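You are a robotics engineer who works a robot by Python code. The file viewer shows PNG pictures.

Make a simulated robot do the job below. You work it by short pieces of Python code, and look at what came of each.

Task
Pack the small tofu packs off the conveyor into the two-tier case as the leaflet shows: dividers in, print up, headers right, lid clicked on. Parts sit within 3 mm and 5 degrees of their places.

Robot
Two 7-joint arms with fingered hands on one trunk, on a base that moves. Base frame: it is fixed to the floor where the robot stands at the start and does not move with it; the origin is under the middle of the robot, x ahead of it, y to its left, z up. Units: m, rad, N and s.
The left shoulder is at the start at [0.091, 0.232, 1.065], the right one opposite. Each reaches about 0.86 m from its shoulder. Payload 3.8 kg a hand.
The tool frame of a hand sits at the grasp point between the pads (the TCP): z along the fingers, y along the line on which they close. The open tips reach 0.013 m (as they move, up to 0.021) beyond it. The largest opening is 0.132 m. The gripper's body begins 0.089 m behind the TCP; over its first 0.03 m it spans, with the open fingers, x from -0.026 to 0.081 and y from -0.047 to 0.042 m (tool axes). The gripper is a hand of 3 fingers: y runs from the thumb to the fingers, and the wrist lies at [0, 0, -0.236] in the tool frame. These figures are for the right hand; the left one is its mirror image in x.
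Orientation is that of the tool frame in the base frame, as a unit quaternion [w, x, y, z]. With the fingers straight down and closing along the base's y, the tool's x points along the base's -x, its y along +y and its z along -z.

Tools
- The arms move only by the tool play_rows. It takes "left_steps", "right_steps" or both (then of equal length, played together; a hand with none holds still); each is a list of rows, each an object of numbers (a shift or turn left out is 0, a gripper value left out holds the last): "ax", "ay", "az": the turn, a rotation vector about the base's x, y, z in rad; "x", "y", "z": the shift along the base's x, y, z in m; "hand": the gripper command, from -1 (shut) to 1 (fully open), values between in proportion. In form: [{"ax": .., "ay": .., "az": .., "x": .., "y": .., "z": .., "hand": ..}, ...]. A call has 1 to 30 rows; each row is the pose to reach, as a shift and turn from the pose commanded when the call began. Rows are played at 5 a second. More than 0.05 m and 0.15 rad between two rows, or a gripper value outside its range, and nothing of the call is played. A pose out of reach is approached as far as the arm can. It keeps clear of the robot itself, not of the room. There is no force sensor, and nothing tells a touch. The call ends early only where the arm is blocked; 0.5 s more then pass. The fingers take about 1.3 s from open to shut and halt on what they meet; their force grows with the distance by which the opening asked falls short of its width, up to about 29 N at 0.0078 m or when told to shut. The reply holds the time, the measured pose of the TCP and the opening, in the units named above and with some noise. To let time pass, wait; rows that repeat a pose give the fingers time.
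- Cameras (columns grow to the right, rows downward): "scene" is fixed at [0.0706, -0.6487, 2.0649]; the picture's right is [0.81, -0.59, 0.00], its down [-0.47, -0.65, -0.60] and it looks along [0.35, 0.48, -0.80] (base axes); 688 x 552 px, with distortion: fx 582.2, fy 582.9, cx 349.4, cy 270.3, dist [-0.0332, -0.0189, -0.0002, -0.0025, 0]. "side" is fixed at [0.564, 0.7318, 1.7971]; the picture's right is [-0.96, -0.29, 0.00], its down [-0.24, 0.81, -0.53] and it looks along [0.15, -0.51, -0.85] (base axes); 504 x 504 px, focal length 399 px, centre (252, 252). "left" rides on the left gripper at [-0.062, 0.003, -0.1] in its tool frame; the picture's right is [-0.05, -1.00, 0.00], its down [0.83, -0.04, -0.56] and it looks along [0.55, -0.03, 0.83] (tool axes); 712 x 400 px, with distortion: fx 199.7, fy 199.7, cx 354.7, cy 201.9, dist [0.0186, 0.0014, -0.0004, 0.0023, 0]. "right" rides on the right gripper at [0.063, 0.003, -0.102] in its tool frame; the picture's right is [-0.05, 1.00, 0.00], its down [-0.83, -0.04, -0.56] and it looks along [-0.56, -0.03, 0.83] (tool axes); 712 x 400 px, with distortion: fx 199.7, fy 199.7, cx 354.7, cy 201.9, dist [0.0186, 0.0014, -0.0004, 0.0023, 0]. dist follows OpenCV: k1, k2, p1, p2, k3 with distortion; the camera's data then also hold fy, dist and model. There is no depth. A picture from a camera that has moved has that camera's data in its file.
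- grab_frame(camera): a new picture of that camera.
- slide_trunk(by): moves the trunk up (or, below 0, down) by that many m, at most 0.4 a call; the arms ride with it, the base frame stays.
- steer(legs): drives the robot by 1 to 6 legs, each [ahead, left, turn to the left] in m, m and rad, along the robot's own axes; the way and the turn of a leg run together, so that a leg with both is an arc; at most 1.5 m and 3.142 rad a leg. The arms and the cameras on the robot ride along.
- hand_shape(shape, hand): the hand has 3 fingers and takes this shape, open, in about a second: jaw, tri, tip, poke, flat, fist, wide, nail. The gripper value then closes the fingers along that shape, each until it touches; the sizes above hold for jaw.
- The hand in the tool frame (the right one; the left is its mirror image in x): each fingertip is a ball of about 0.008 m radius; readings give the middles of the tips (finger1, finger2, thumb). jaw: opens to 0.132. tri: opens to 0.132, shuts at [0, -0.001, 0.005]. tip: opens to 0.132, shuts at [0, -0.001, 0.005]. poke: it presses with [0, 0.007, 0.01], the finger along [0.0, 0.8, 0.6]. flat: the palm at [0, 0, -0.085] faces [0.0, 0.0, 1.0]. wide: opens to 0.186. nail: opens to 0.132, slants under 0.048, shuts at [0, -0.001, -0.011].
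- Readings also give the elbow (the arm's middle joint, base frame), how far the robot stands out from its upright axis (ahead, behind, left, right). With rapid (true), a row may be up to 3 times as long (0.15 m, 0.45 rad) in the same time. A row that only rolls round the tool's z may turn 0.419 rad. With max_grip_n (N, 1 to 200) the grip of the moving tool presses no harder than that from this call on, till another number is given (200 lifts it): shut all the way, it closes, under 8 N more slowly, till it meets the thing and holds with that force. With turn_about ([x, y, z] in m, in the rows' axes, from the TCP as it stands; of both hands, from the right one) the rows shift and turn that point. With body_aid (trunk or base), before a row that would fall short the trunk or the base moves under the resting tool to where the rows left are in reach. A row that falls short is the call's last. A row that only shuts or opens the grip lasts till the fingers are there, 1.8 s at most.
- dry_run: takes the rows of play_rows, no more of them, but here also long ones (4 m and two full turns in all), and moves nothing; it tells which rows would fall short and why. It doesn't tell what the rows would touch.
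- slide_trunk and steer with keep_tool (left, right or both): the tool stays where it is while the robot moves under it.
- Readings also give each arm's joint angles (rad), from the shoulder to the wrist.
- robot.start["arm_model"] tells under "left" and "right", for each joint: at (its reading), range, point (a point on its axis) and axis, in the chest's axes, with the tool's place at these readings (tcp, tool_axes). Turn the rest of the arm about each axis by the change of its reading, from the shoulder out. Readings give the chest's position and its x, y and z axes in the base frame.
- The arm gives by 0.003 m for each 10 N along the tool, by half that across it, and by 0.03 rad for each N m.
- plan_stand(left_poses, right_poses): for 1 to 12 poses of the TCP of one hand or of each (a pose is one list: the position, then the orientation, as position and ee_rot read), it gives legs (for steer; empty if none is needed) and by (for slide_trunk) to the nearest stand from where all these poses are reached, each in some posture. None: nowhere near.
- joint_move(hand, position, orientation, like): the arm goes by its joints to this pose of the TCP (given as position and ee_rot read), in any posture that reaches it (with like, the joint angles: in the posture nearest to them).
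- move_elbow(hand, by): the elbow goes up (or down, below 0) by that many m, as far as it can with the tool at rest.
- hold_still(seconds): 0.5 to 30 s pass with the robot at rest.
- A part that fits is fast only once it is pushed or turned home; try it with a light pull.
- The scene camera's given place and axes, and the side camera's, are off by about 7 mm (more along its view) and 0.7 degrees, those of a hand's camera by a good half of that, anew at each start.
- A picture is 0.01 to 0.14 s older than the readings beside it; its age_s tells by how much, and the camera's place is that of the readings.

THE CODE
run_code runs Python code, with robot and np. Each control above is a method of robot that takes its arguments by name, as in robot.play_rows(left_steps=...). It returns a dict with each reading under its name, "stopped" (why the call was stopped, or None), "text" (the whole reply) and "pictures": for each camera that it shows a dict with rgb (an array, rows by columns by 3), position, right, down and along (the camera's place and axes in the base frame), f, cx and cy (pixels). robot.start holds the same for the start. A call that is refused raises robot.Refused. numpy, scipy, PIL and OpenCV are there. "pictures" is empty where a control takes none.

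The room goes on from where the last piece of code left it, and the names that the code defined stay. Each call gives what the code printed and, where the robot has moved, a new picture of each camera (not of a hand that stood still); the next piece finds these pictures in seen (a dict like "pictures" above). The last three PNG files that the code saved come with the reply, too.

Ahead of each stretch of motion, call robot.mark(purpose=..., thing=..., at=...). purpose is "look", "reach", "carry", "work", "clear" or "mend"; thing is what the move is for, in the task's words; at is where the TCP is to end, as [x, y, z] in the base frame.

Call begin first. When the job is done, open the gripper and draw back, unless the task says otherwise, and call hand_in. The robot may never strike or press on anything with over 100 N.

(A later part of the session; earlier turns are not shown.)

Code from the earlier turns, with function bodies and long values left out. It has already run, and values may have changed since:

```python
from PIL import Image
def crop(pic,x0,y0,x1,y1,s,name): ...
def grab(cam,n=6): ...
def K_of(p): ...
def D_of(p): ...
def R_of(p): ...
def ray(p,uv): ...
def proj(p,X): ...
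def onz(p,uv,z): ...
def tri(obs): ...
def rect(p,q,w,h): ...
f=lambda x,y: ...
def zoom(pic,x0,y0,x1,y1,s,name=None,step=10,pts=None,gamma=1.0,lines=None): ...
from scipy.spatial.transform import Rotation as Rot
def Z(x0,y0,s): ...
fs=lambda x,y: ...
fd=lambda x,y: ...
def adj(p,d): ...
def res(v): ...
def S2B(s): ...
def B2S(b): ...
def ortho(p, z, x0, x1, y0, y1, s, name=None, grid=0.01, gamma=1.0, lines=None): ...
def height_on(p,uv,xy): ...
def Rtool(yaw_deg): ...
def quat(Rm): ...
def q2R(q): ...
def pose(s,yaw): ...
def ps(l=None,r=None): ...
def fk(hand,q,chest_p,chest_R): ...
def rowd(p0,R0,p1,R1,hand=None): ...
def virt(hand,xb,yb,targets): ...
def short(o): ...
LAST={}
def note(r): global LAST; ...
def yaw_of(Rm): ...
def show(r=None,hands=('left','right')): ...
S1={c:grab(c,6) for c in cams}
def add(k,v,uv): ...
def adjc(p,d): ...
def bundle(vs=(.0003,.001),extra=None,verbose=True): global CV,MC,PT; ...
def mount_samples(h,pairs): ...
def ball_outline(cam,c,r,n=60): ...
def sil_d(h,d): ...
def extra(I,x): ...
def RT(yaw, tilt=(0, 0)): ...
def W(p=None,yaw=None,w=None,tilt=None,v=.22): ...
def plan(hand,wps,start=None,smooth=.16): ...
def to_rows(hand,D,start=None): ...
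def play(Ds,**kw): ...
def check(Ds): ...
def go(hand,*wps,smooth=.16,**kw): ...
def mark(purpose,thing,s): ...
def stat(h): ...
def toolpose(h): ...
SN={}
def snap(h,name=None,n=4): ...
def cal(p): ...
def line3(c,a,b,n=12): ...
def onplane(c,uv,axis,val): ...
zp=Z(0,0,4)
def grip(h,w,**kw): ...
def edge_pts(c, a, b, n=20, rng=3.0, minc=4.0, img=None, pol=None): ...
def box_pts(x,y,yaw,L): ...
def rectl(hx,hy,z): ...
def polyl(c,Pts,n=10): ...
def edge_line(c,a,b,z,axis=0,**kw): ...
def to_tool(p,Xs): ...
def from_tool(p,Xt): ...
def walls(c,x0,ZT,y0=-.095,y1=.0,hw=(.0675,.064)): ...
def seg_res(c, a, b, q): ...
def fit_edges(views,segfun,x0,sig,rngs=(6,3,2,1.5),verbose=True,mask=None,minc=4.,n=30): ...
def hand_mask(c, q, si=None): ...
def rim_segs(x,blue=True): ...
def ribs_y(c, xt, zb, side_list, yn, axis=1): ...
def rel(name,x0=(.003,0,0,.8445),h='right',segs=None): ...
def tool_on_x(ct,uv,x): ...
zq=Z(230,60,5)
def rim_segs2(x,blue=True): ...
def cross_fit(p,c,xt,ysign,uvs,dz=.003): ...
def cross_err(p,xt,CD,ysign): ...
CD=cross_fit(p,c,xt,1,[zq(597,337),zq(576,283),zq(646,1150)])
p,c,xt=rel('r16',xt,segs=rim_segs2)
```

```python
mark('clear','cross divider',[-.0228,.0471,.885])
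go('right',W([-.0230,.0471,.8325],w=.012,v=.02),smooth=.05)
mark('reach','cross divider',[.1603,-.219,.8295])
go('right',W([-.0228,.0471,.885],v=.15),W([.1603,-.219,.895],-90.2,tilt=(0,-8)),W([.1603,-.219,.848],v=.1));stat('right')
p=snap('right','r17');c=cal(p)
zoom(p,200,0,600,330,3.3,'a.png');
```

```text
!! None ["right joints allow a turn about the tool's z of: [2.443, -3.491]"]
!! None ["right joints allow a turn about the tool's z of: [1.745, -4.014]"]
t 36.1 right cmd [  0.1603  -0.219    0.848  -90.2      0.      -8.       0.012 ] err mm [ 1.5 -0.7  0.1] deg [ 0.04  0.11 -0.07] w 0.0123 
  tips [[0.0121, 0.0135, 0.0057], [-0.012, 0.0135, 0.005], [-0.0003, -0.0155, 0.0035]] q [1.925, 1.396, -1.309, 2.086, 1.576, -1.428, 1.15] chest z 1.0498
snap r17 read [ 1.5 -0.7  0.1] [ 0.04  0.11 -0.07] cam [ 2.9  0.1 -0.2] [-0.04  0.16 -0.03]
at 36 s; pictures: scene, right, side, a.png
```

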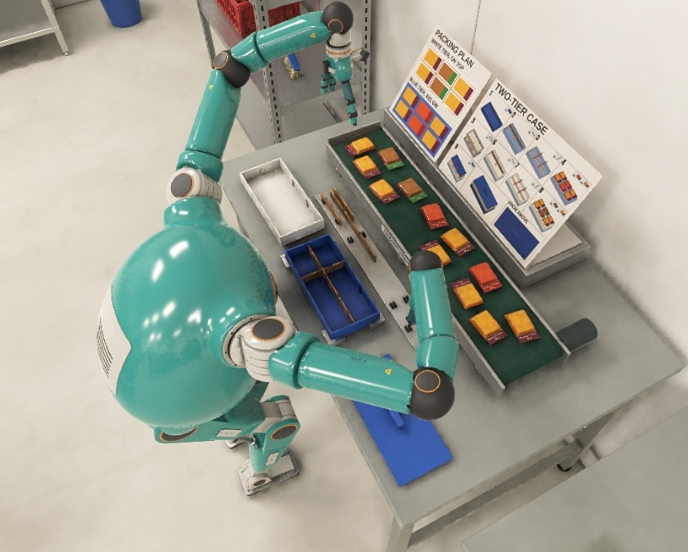

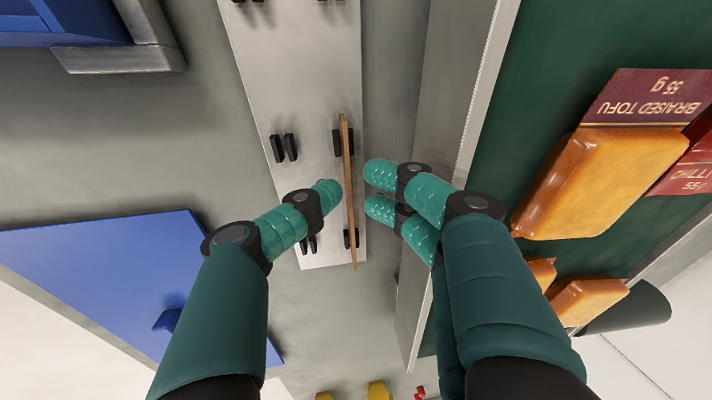

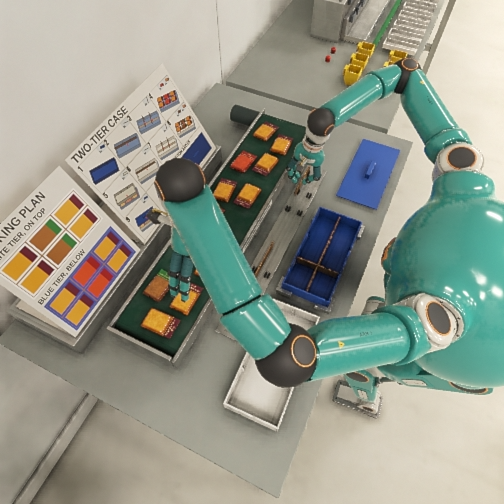

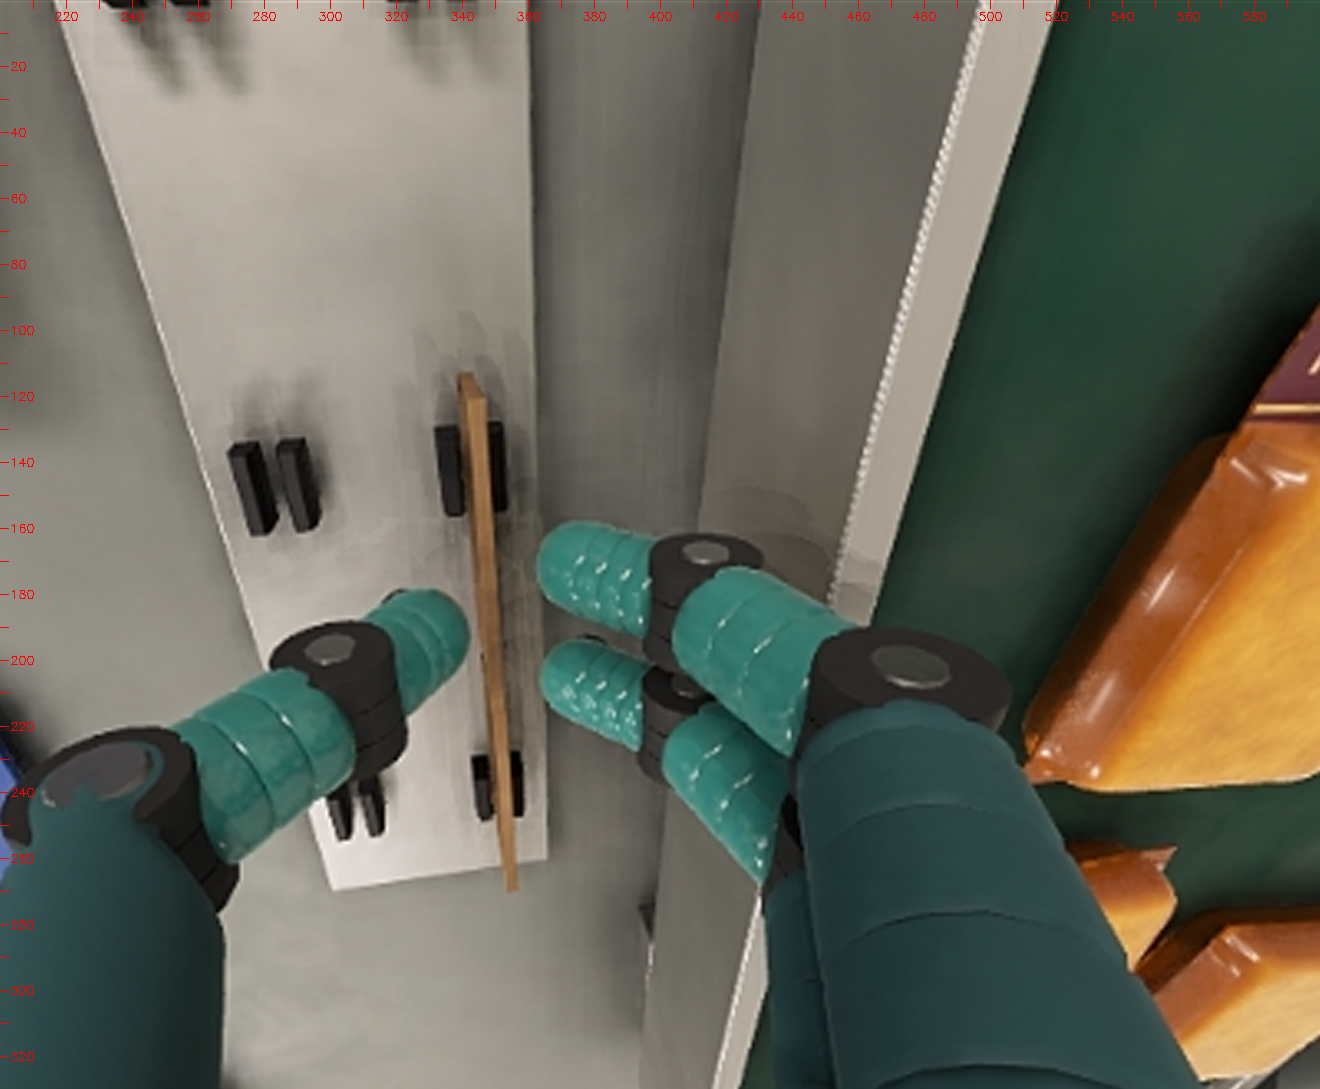

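```python
zq=Z(200,0,3.3)
print('tool',B2S(p['tool'][0]),'ball mid',from_tool(p,[[0,-.0005,.0046]]))
print(onplane(c,[zq(477,399),zq(512,890)],2,.831)*1000)
for z in(.864,.866):print('rail',onplane(c,[zq(978,3),zq(1056,3),zq(832,590),zq(878,610)],2,z)[:,0]*1000,onplane(cal(SN['r2']),[zp(447,0),zp(345,0)],2,z)[:,0]*1000)
print('rail bottom',onplane(c,[zq(757,3),zq(700,500)],0,.212)*1000)
print('knuckles now',from_tool(p,[[.012,.043,-.044],[.012,.029,-.013]])*1000)
zoom(p,495,55,712,255,6,'a.png',gamma=.7);
```

```text
tool [ 0.1625 -0.2193  0.8479] ball mid [[ 0.1627 -0.2193  0.8433]]
[[ 162.8435 -182.7817  831.    ]
 [ 161.9497 -307.6551  831.    ]]
rail [210.9449 218.9676 211.1319 219.5321] [212.1472 220.4492]
rail [209.5507 217.3781 209.7332 217.9289] [210.4759 218.6066]
rail bottom [[ 212.     -134.0738  810.4375]
 [ 212.     -211.9141  810.5649]]
knuckles now [[ 199.1636 -207.4914  897.4069]
 [ 189.5373 -207.4346  864.7828]]
at 36 s; pictures: a.png
```

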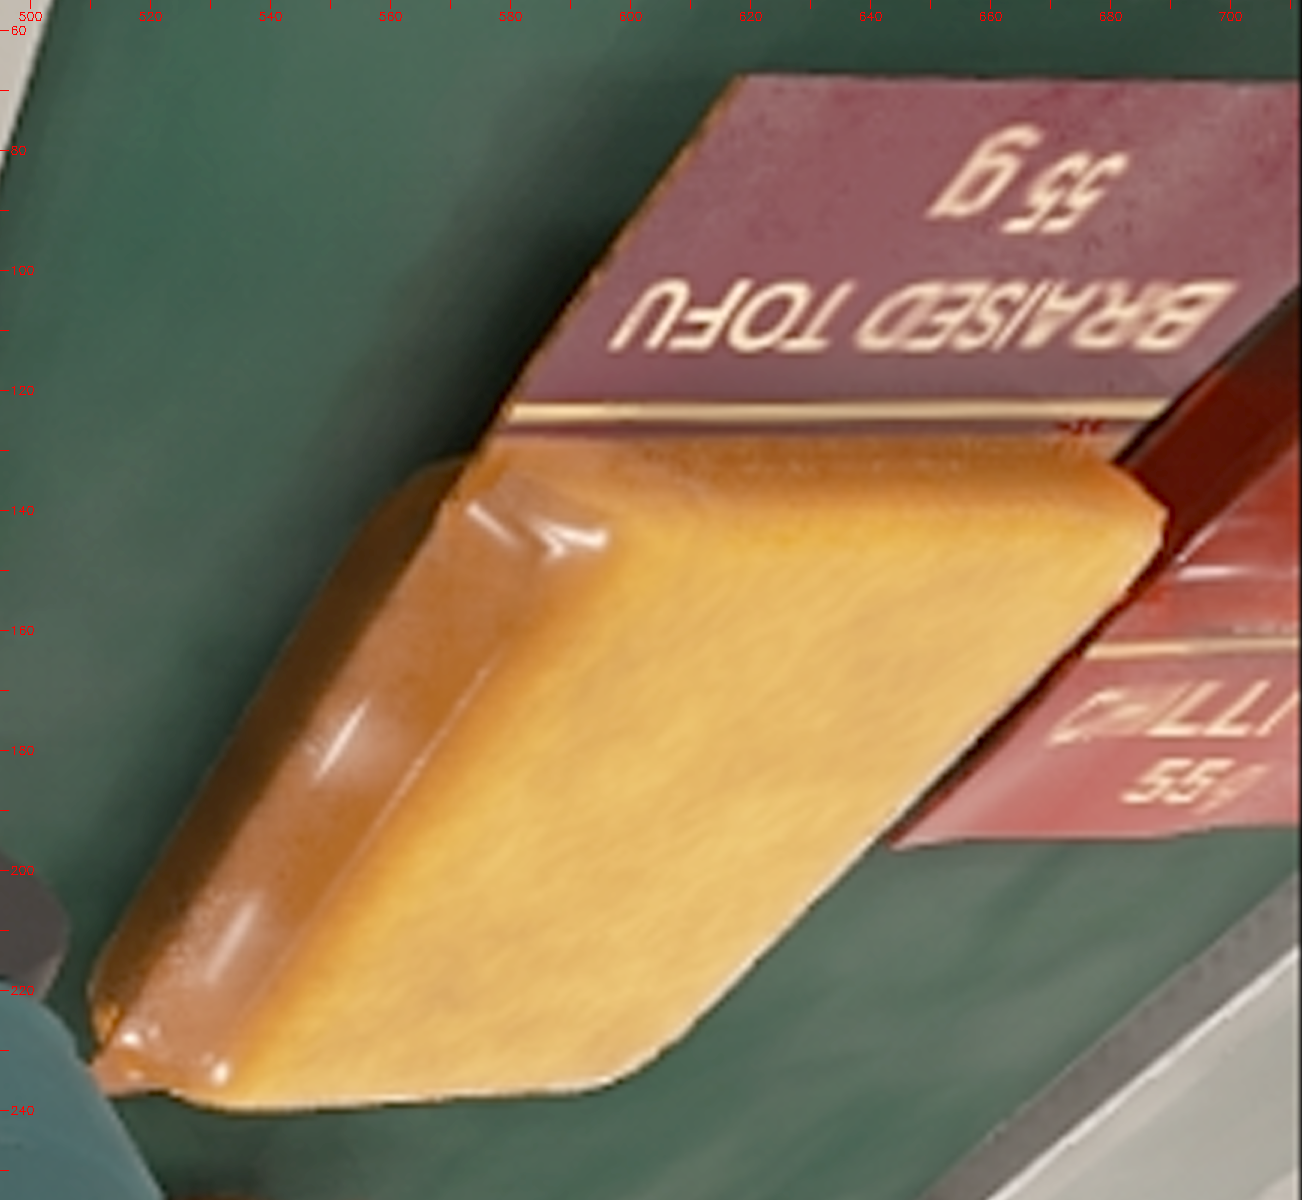

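```python
go('right',W([.1602,-.219,.8295],-90.35,w=.009,v=.05),smooth=.1)
grip('right',0.0);stat('right')
mark('carry','cross divider',[-.0249,-.0479,.833])
go('right',W([.1602,-.219,.885],v=.1),W([-.0249,-.0479,.885],0,tilt=(6.3,0)),W([-.0249,-.0479,.869],v=.06));stat('right')
p,c,xt=rel('r18',xt,segs=rim_segs2)
zoom(p,230,60,480,330,5,'a.png',gamma=.6);
```

```text
!! None ["right joints allow a turn about the tool's z of: [1.745, -4.189]"]
!! None ["right joints allow a turn about the tool's z of: [1.745, -4.189]"]
t 38.1 right cmd [  0.1602  -0.219    0.8295 -90.35     0.      -8.       0.    ] err mm [1.7 0.6 0.1] deg [0.02 0.11 0.08] w 0.0 
  tips [[0.0132, 0.0079, 0.0062], [-0.0116, 0.008, 0.0049], [0.0009, -0.0079, 0.0034]] q [1.89, 1.386, -1.321, 2.093, 1.538, -1.398, 1.162] chest z 1.0498
!! None ["right joints allow a turn about the tool's z of: [2.618, -3.316]"]
t 42.2 right cmd [-0.0249 -0.0479  0.869   0.      6.3     0.      0.    ] err mm [ 2.5  0.4 -0.7] deg [0.14 0.04 0.04] w 0.0 
  tips [[0.0121, 0.0073, 0.0046], [-0.0115, 0.0069, 0.0046], [-0.0002, -0.0063, 0.0022]] q [2.065, 0.958, -1.211, 2.449, 1.716, -1.449, 0.389] chest z 1.0496
snap r18 read [ 2.5  0.4 -0.7] [0.14 0.04 0.04] cam [ 3.6  1.4 -0.4] [ 0.08 -0.17  0.06]
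   rim [ 0.0046 -0.0003 -0.0655  0.8432]  TCP above rim mm 25.25
at 42 s; pictures: scene, right, side, a.png
```

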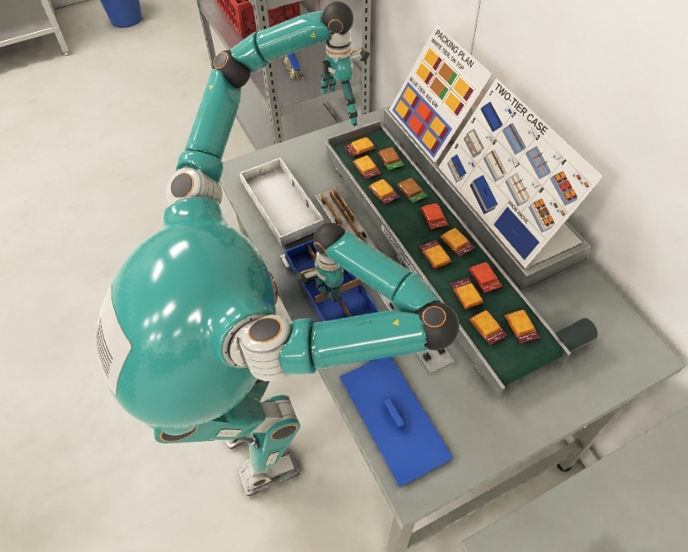

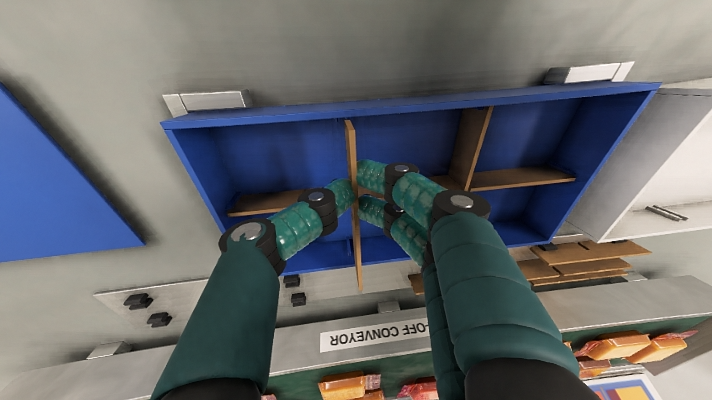

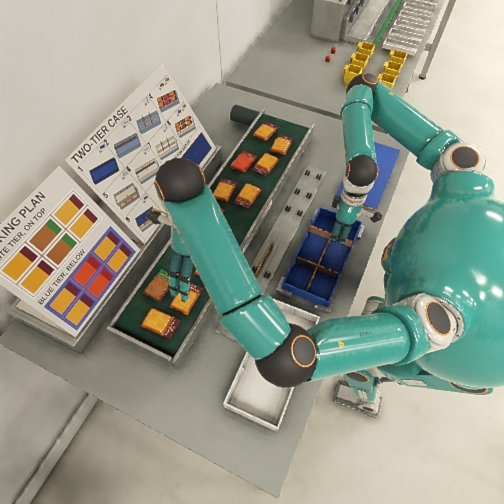

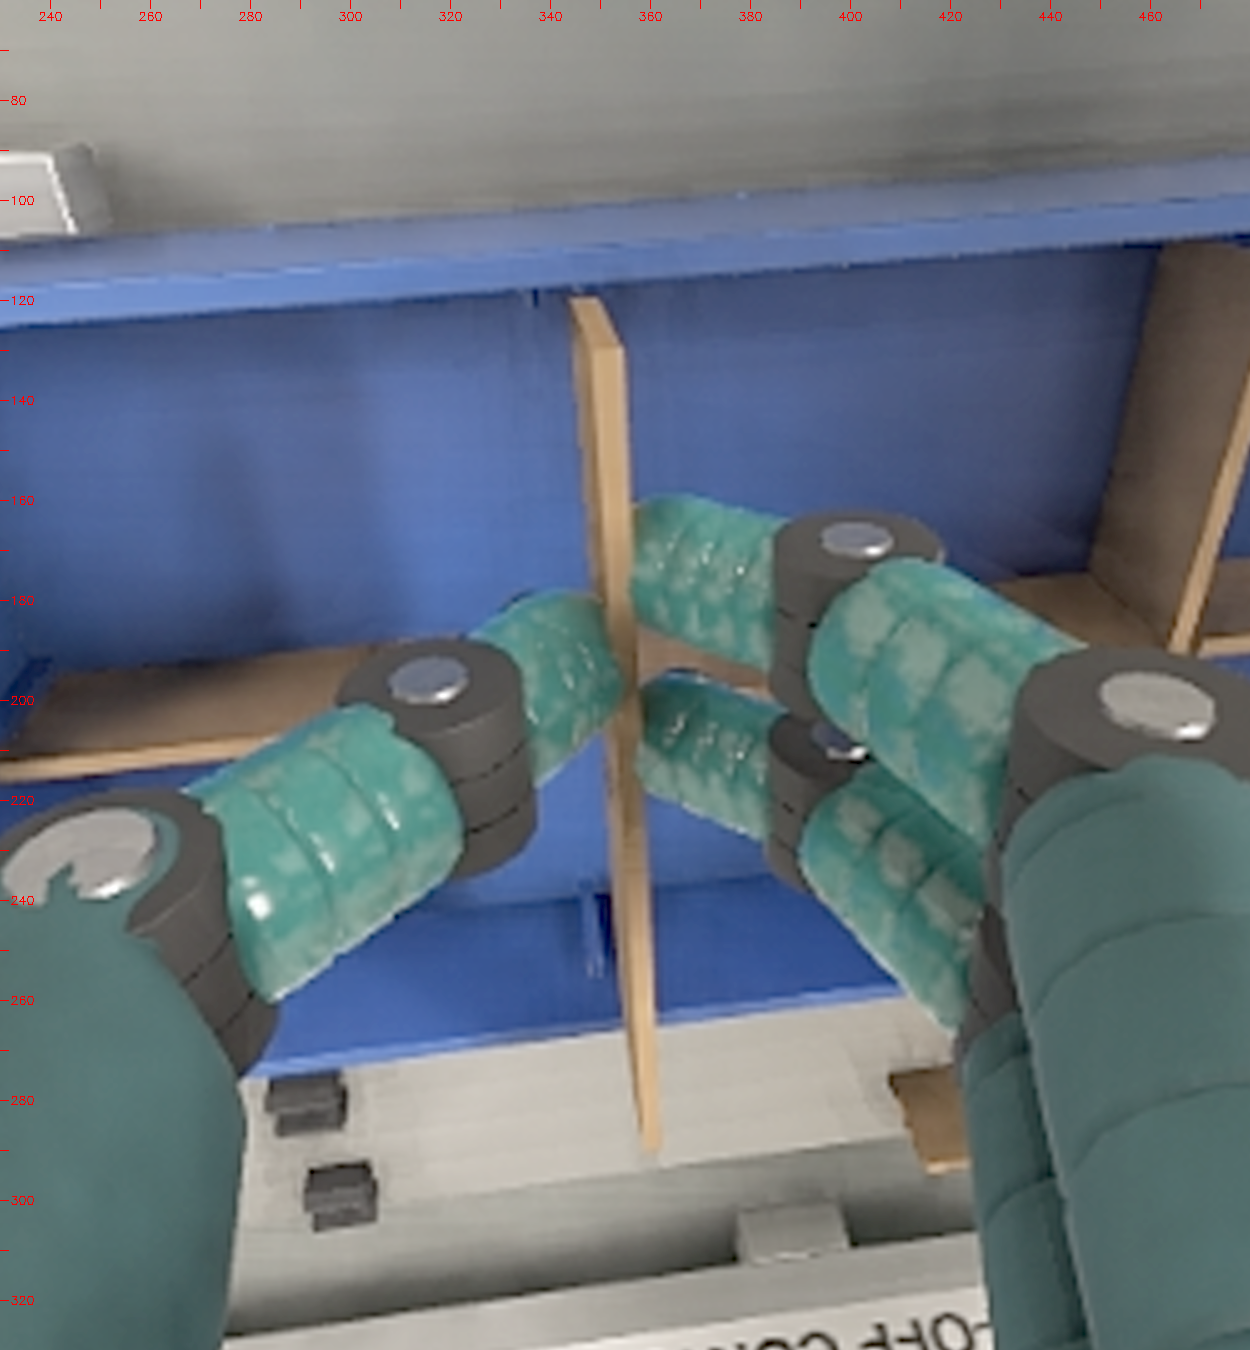

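```python
zq=Z(230,60,5);tz=B2S(p['tool'][0])[2]
uvs=[zq(608,347),zq(584,297),zq(653,1150)]
for dz in(.001,.002,.003):
    CD=cross_fit(p,c,xt,-1,uvs,dz);cross_err(p,xt,CD,-1)
print(ribs_y(c,xt,xt[3]-.034,[xt[0]+.0598],-.048)*1000)
```

```text
offsets mm (near top, near bottom, far top): [[0.36, 2.45, 26.25], [0.73, 2.18, 0.75], [2.67, 2.57, 26.25]]
   offsets mm (near top, near bottom, far top): [[0.12, 2.37, 27.25], [0.53, 2.12, 1.75], [1.12, 2.48, 27.25]]
   offsets mm (near top, near bottom, far top): [[-0.12, 2.28, 28.25], [0.34, 2.05, 2.75], [-0.44, 2.39, 28.25]]
[-47.94]
at 42 s; pictures: none, as the robot has not moved
```

```python
CD=cross_fit(p,c,xt,-1,uvs,.0027)
go('right',W([-.0250,-.0500,.8612],v=.02),smooth=.08)
p,c,xt=rel('r19',xt,segs=rim_segs2);X=cross_err(p,xt,CD,-1)
Image.fromarray(np.hstack([zoom(SN[k],320,95,390,310,6,gamma=.6) for k in('r18','r19')])).save('a.png')
```

```text
!! None ["right joints allow a turn about the tool's z of: [2.618, -3.316]"]
snap r19 read [1.4 0.9 0.2] [-0.07 -0.21  0.14] cam [ 2.8 -0.1  1.1] [-0.08 -0.34 -0.06]
   rim [ 0.0034 -0.0004 -0.1273  0.8438]  TCP above rim mm 18.05
   offsets mm (near top, near bottom, far top): [[0.08, -0.21, 20.61], [0.62, -0.53, -4.89], [0.16, 0.03, 21.07]]
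at 43 s; pictures: scene, right, side, a.png
```

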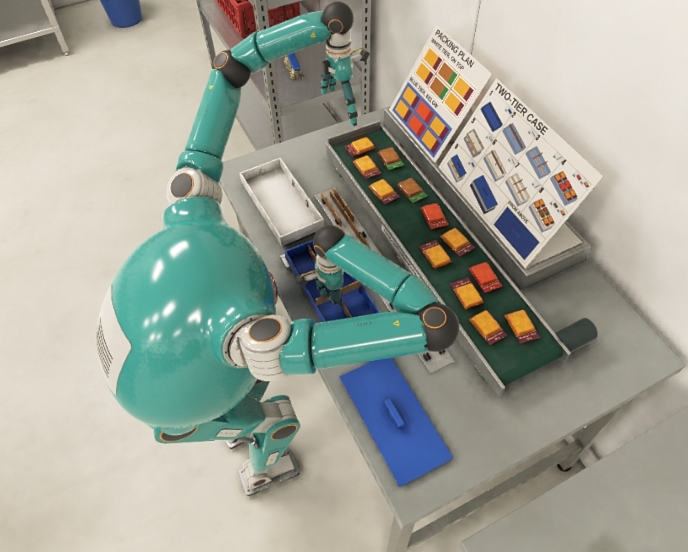

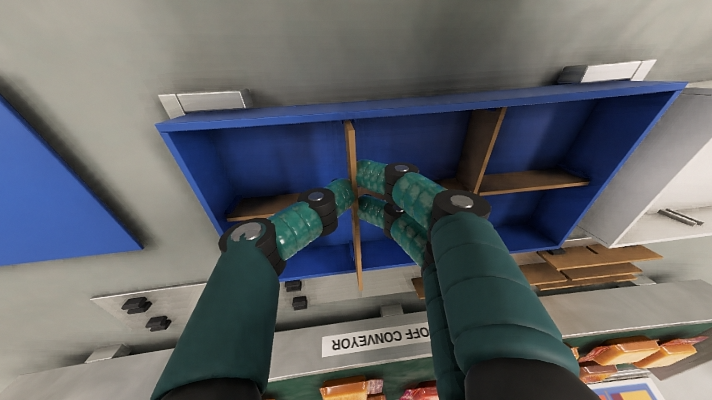

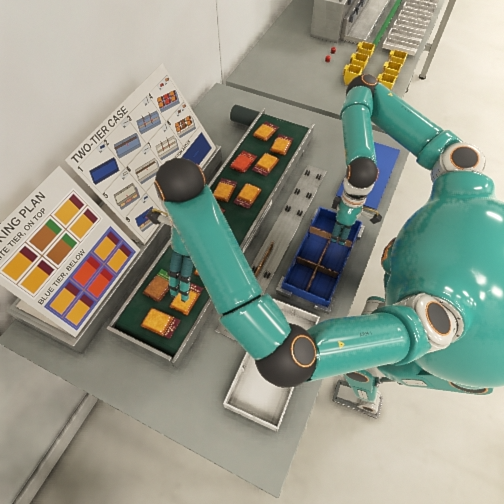

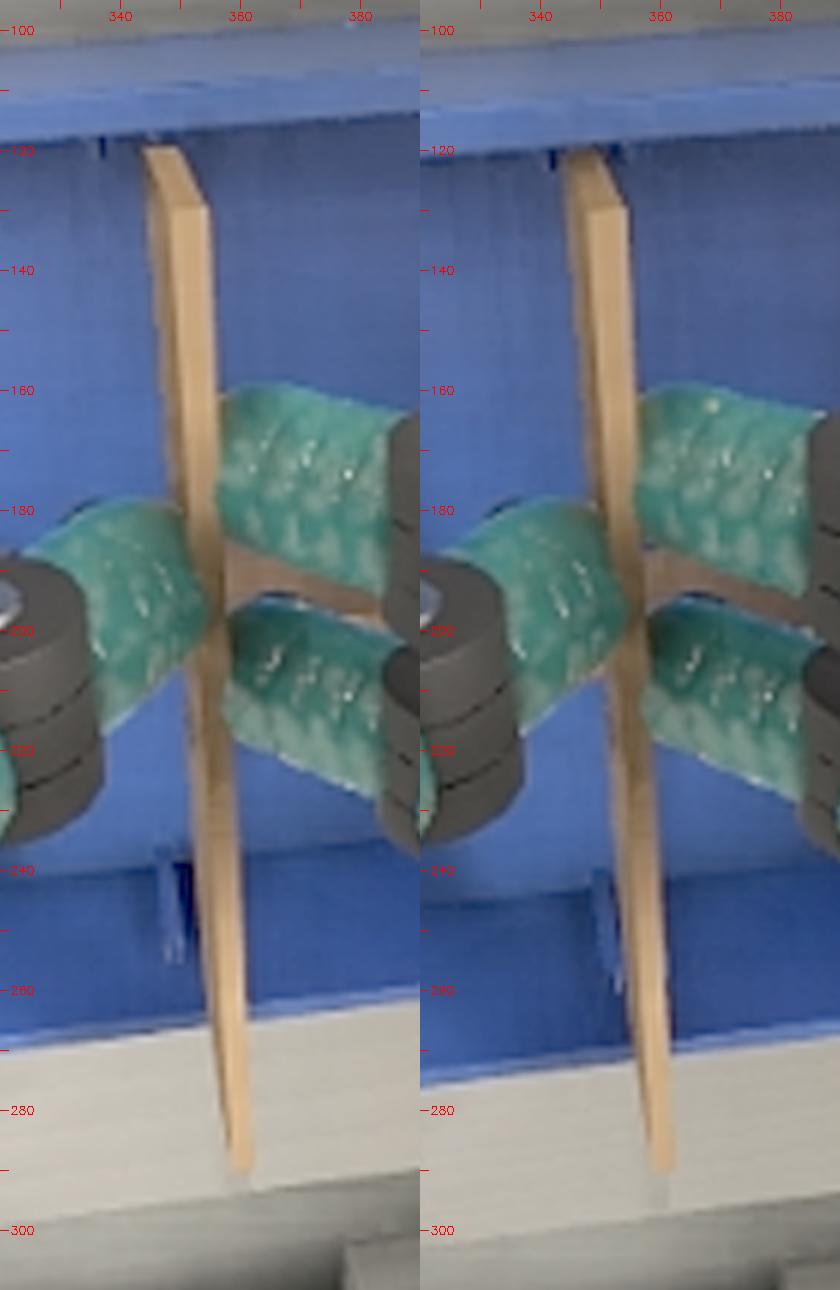

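```python
go('right',W([-.0252,-.0498,.8295],v=.03),smooth=.08)
p,c,xt=rel('r20',xt,segs=rim_segs2);X=cross_err(p,xt,CD,-1)
Image.fromarray(np.hstack([zoom(SN[k],320,95,390,310,6,gamma=.6) for k in('r19','r20')])).save('a.png')
```

```text
!! None ["right joints allow a turn about the tool's z of: [2.618, -3.316]"]
snap r20 read [ 1.3 -0.1 -0.5] [ 0.15 -0.07  0.03] cam [2.7 1.  0.2] [ 0.12 -0.2  -0.11]
   rim [ 0.0034 -0.0012 -0.2819  0.8422]  TCP above rim mm -12.85
   offsets mm (near top, near bottom, far top): [[-0.04, 0.69, -10.19], [0.45, 0.47, -35.69], [0.05, 1.09, -10.03]]
at 45 s; pictures: scene, right, side, a.png
```

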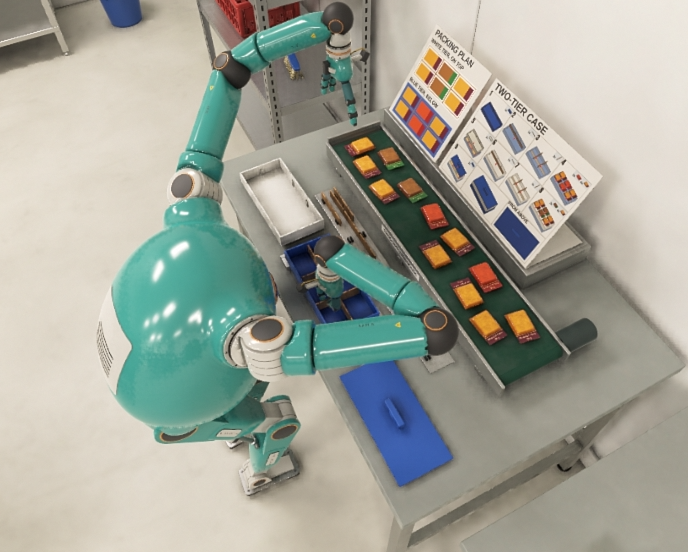

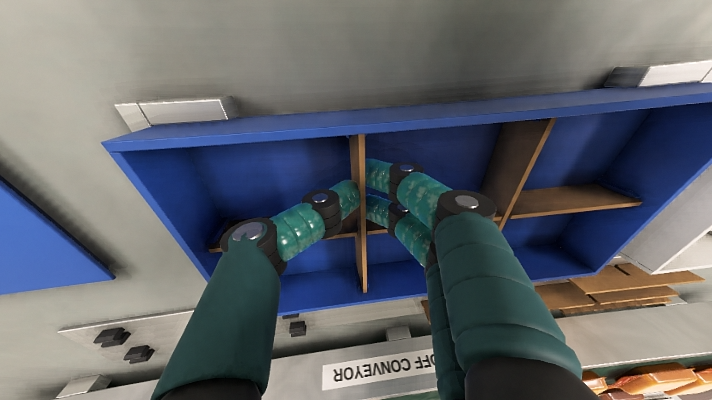

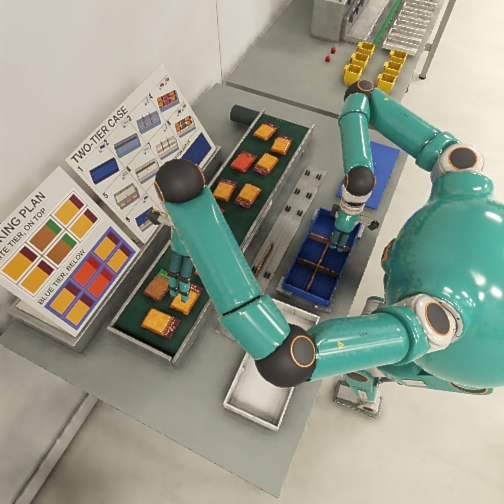

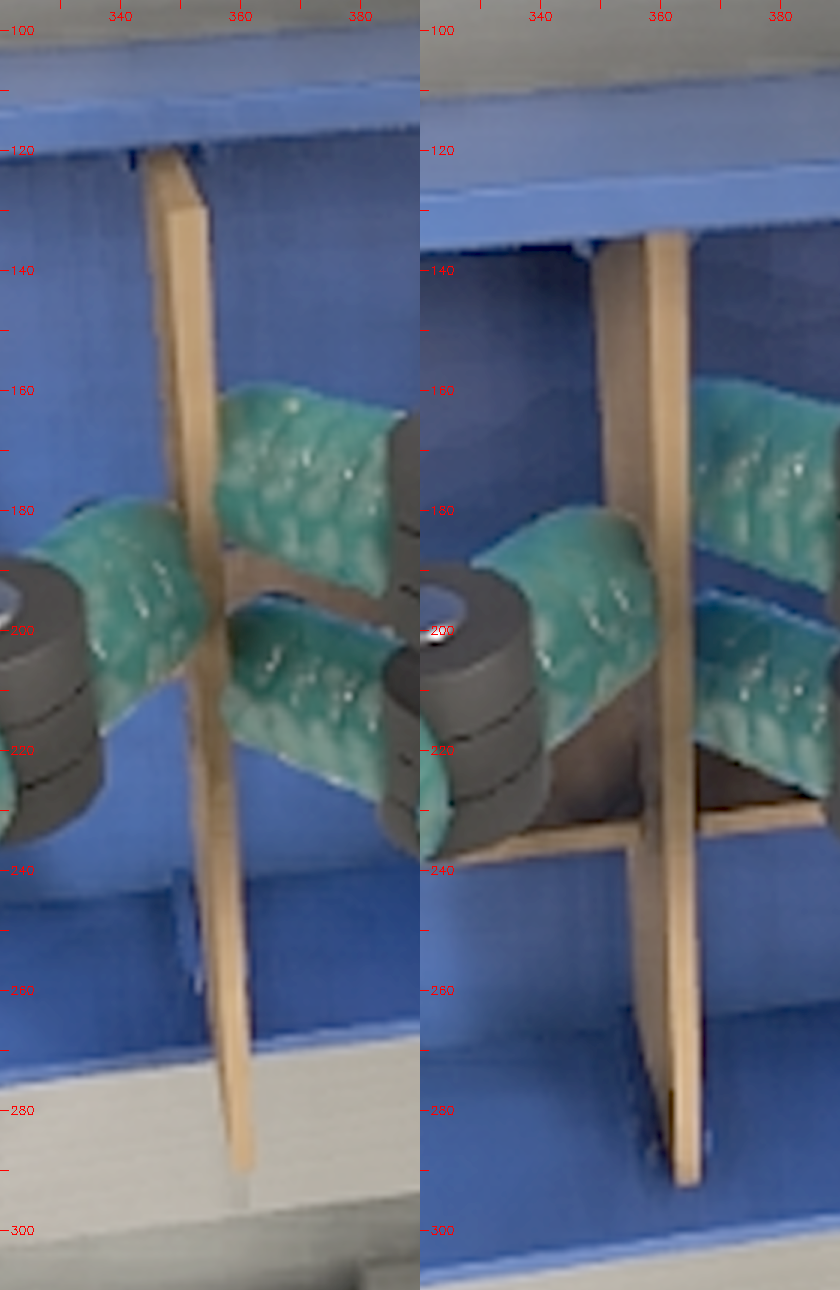

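```python
xt2=fit_edges([c],rim_segs2,[.0034,.002,-.1,.8438],[.003,.003,.5,.003],mask=hand_mask);print(xt2)
L=sum([polyl(c,[a,b],40) for a,b,_ in rim_segs(xt2)],[])
zoom(p,90,80,712,330,2.3,'a.png',gamma=.6,lines=L)
sd=grab('side',6)
Image.fromarray(np.hstack([zoom(S1['side'],270,200,375,320,6.5),zoom(sd,270,200,375,320,6.5)])).save('b.png')
print(LAST['right_fingertips'],LAST['right_gripper_width'])
Image.fromarray(np.vstack([zoom(SN[k],90,85,290,175,6,gamma=.7) for k in('r19','r20')])).save('c.png')
```

```text
segs [(0, 17, 0.16), (1, 17, 0.16), (2, 21, 0.0), (3, 17, 0.12), (4, 17, -0.18), (5, 26, 0.05), (6, 23, -0.14)]
[ 0.0037  0.0014 -0.2741  0.841 ]
[[0.0121, 0.0103, 0.006], [-0.0117, 0.0101, 0.0052], [0.0, -0.0029, 0.0009]] 0.0021
at 45 s; pictures: a.png, b.png, c.png
```

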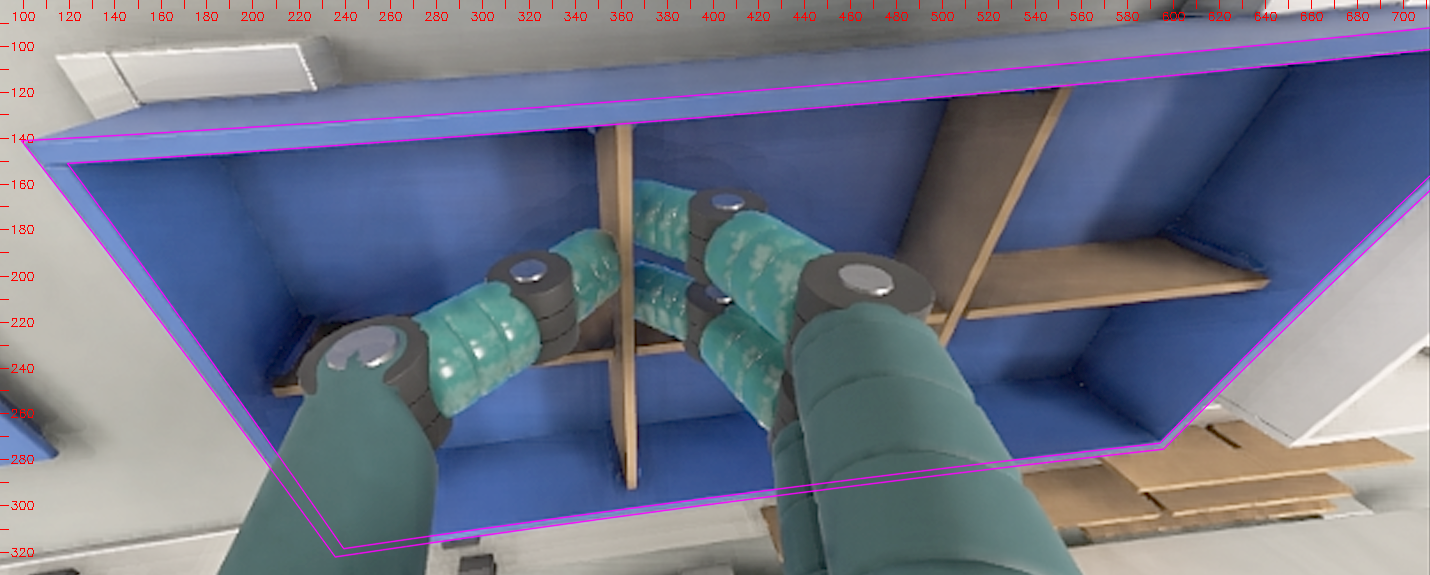

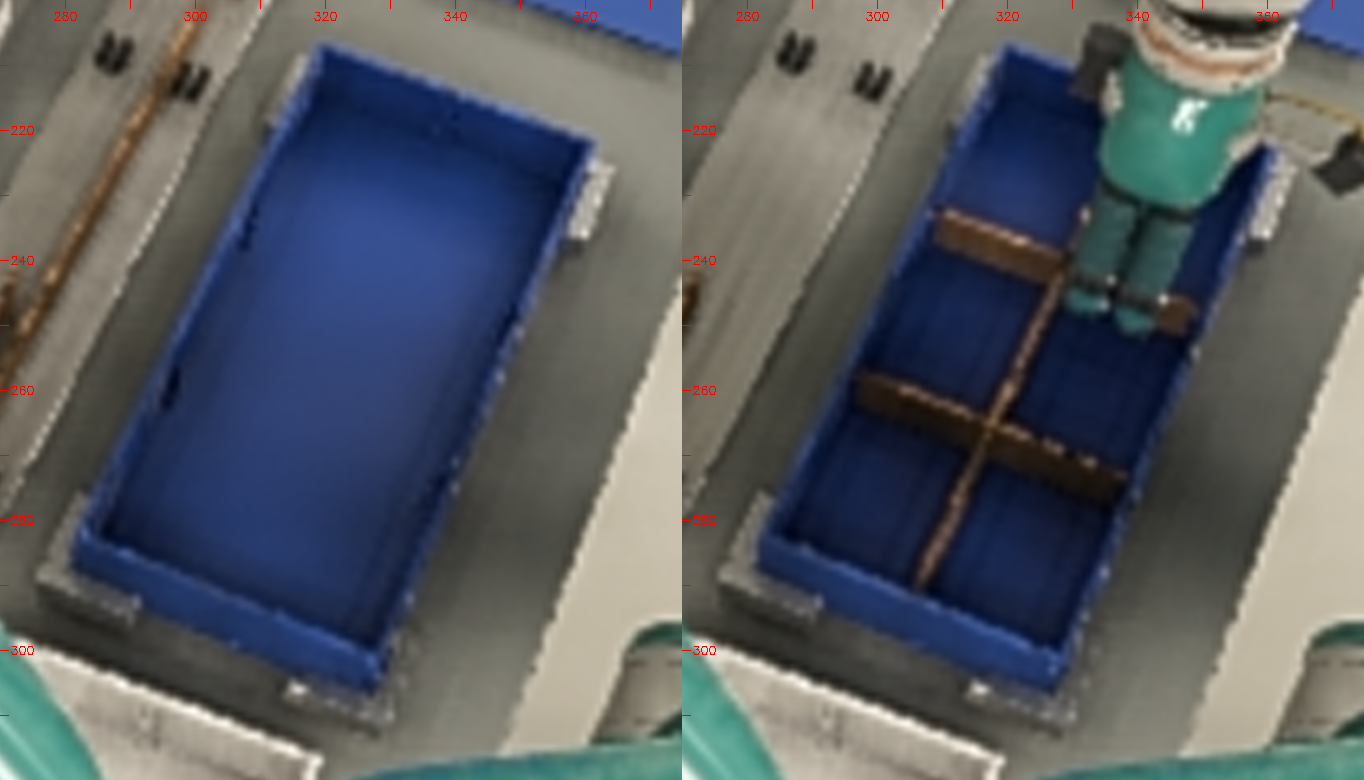

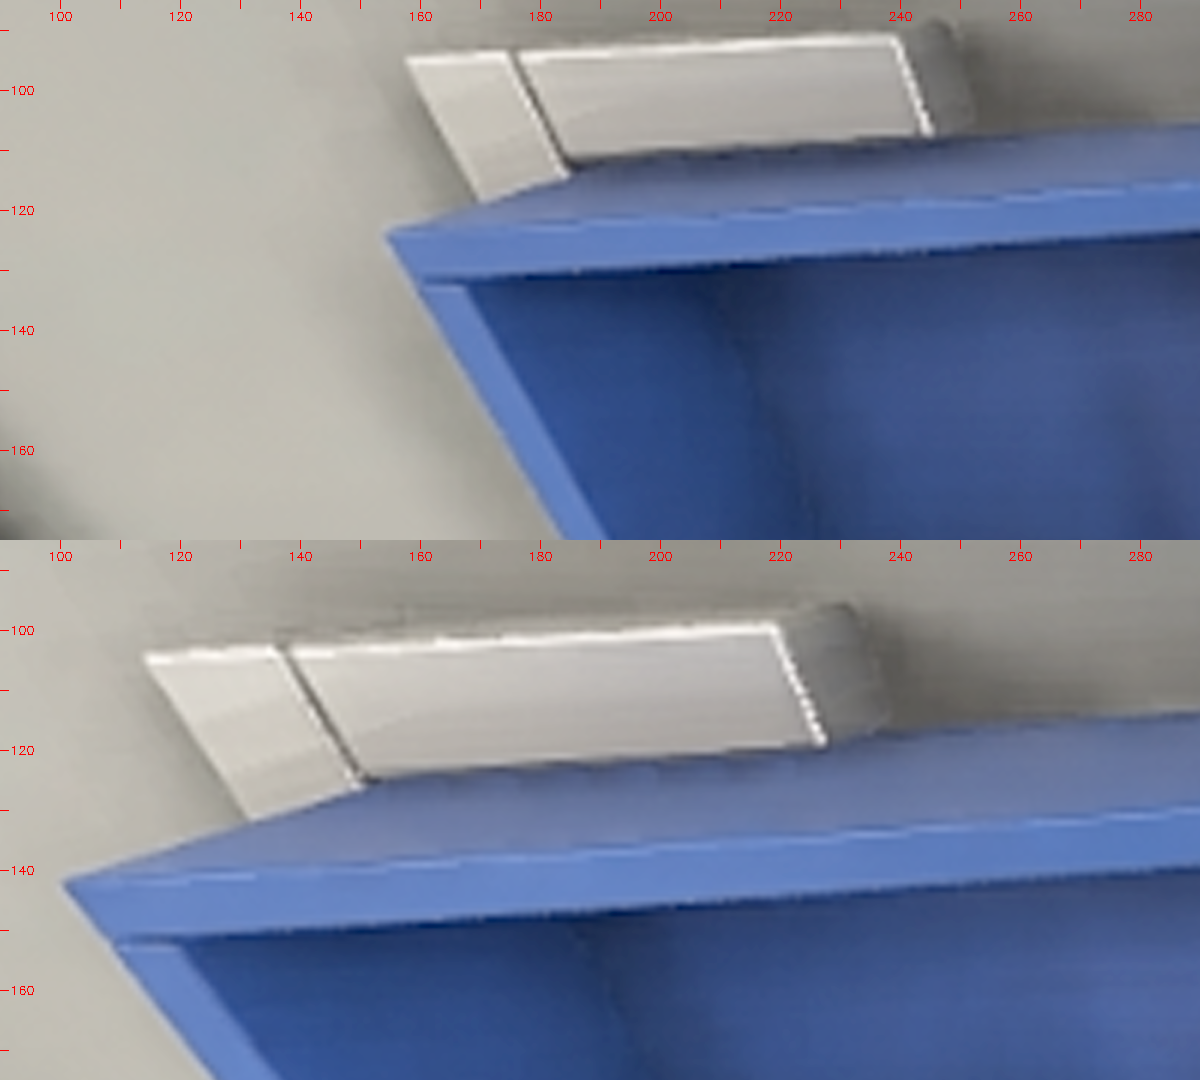

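```python
print(LAST['text'])
zq=Z(320,95,6)
def in_tier(X,xt): return (np.array(X)-[xt[0],xt[1],xt[3]])@Rot.from_euler('z',xt[2],degrees=True).as_matrix()*1000
print('top centre',in_tier(onplane(c,[zq(667-420,240),zq(674-420,600),zq(687-420,1185)],2,xt2[3]-.008),xt2))
print('bottom left',in_tier(onplane(c,[zq(594-420,260),zq(605-420,490),zq(631-420,950)],2,xt2[3]-.0338),xt2))
print('rib tips',in_tier(onplane(c,[zq(583-420,248),zq(694-420,240),zq(655-420,1150),zq(707-420,1140)],2,xt2[3]-.0085),xt2))
zz=Z(90,80,2.3)
print('first cross',in_tier(onplane(c,[zz(1064,90),zz(962,305)],2,xt2[3]-.008),xt2))
p2=grab('right',3);print(np.abs(p2['rgb'].astype(int)-p['rgb']).mean(),p2['age_s'],p2['position'],p['est']['cam'][0])
```

```text
t: 45.3
left_position: [0.7799, 0.3741, 1.1149]
left_ee_rot: [-0.001, 0.077, 0.997, -0.001]
left_gripper_width: 0.1321
left_shape: jaw
left_fingertips: [[-0.0125, 0.0745, 0.0048], [0.0115, 0.0741, 0.0053], [-0.0003, -0.0746, 0.004]]
left_joint angles: [2.557, 1.356, -1.464, 1.333, -1.18, 2.014, -0.967]
left_elbow: [0.5674, 0.5357, 1.214]
right_position: [0.5055, 0.048, 0.829]
right_ee_rot: [0.005, 0.078, 0.995, 0.056]
right_gripper_width: 0.0021
right_shape: jaw
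right_fingertips: [[0.0121, 0.0103, 0.006], [-0.0117, 0.0101, 0.0052], [0.0, -0.0029, 0.0009]]
right_joint angles: [2.005, 0.949, -1.293, 2.477, 1.585, -1.41, 0.41]
right_elbow: [0.545, -0.2728, 1.0808]
right joints allow a turn about the tool's z of: [2.618, -3.316]
trunk travel left (down, up): [-0.35, 0.132]
robot x, y, heading: [0.2153, 0.1447, -0.159]
stands out: [0.61, 0.28, 0.509, 0.426]
chest position: [0.2625, 0.1387, 1.0482]
chest axes: [[0.8619, -0.1367, -0.4883], [0.1566, 0.9877, -0.0002], [0.4823, -0.0763, 0.8727]]
top centre [[-60.527  -45.1636  -8.    ]
 [-27.6266 -45.4032  -8.    ]
 [ 65.341  -46.0488  -8.    ]]
bottom left [[-52.149  -49.0896 -33.8   ]
 [-26.8629 -49.4061 -33.8   ]
 [ 47.0645 -49.8296 -33.8   ]]
rib tips [[-60.2929 -51.722   -8.5   ]
 [-60.2246 -42.9597  -8.5   ]
 [ 57.3814 -50.0743  -8.5   ]
 [ 56.669  -43.1174  -8.5   ]]
first cross [[-60.185   49.2171  -8.    ]
 [ -3.1237  49.7052  -8.    ]]
3.3785580524344567 0.099 [0.4432 0.0506 0.9312] [0.5071 0.0489 0.8297]
at 45 s; pictures: none, as the robot has not moved
```

```python
Image.fromarray(np.hstack([zoom(q,320,95,400,310,5,gamma=.6) for q in(p,p2)])).save('b.png')
mark('clear','cross divider',[-.025,-.0498,.885])
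go('right',W([-.0252,-.0495,.8335],w=.016,v=.03),W([-.0252,-.0495,.875],w=.03,v=.12),smooth=.08);stat('right')
p,c,xt=rel('r21',(.0037,0,-.15,.8438),segs=rim_segs2)
zoom(p,150,80,680,290,2.7,'a.png',gamma=.6);zoom(p,310,100,400,280,6,'c.png',gamma=.6);
```

```text
!! None ["right joints allow a turn about the tool's z of: [2.618, -3.316]"]
t 46.5 right cmd [-0.0252 -0.0495  0.875   0.      6.3     0.      0.03  ] err mm [-0.2 -0.3  1.4] deg [ 0.04 -0.19  0.02] w 0.0335 
  tips [[0.0115, 0.0242, 0.0054], [-0.0119, 0.0254, 0.0047], [0.0005, -0.0238, 0.0039]] q [2.091, 0.977, -1.197, 2.456, 1.751, -1.45, 0.387] chest z 1.0494
snap r21 read [-0.2 -0.3  1.4] [ 0.04 -0.19  0.02] cam [ 1.2 -1.4  1.2] [ 0.07 -0.27 -0.07]
   rim [ 0.0021  0.0012 -0.3398  0.8436]  TCP above rim mm 32.72
at 46 s; pictures: scene, right, side, b.png, a.png, c.png
```

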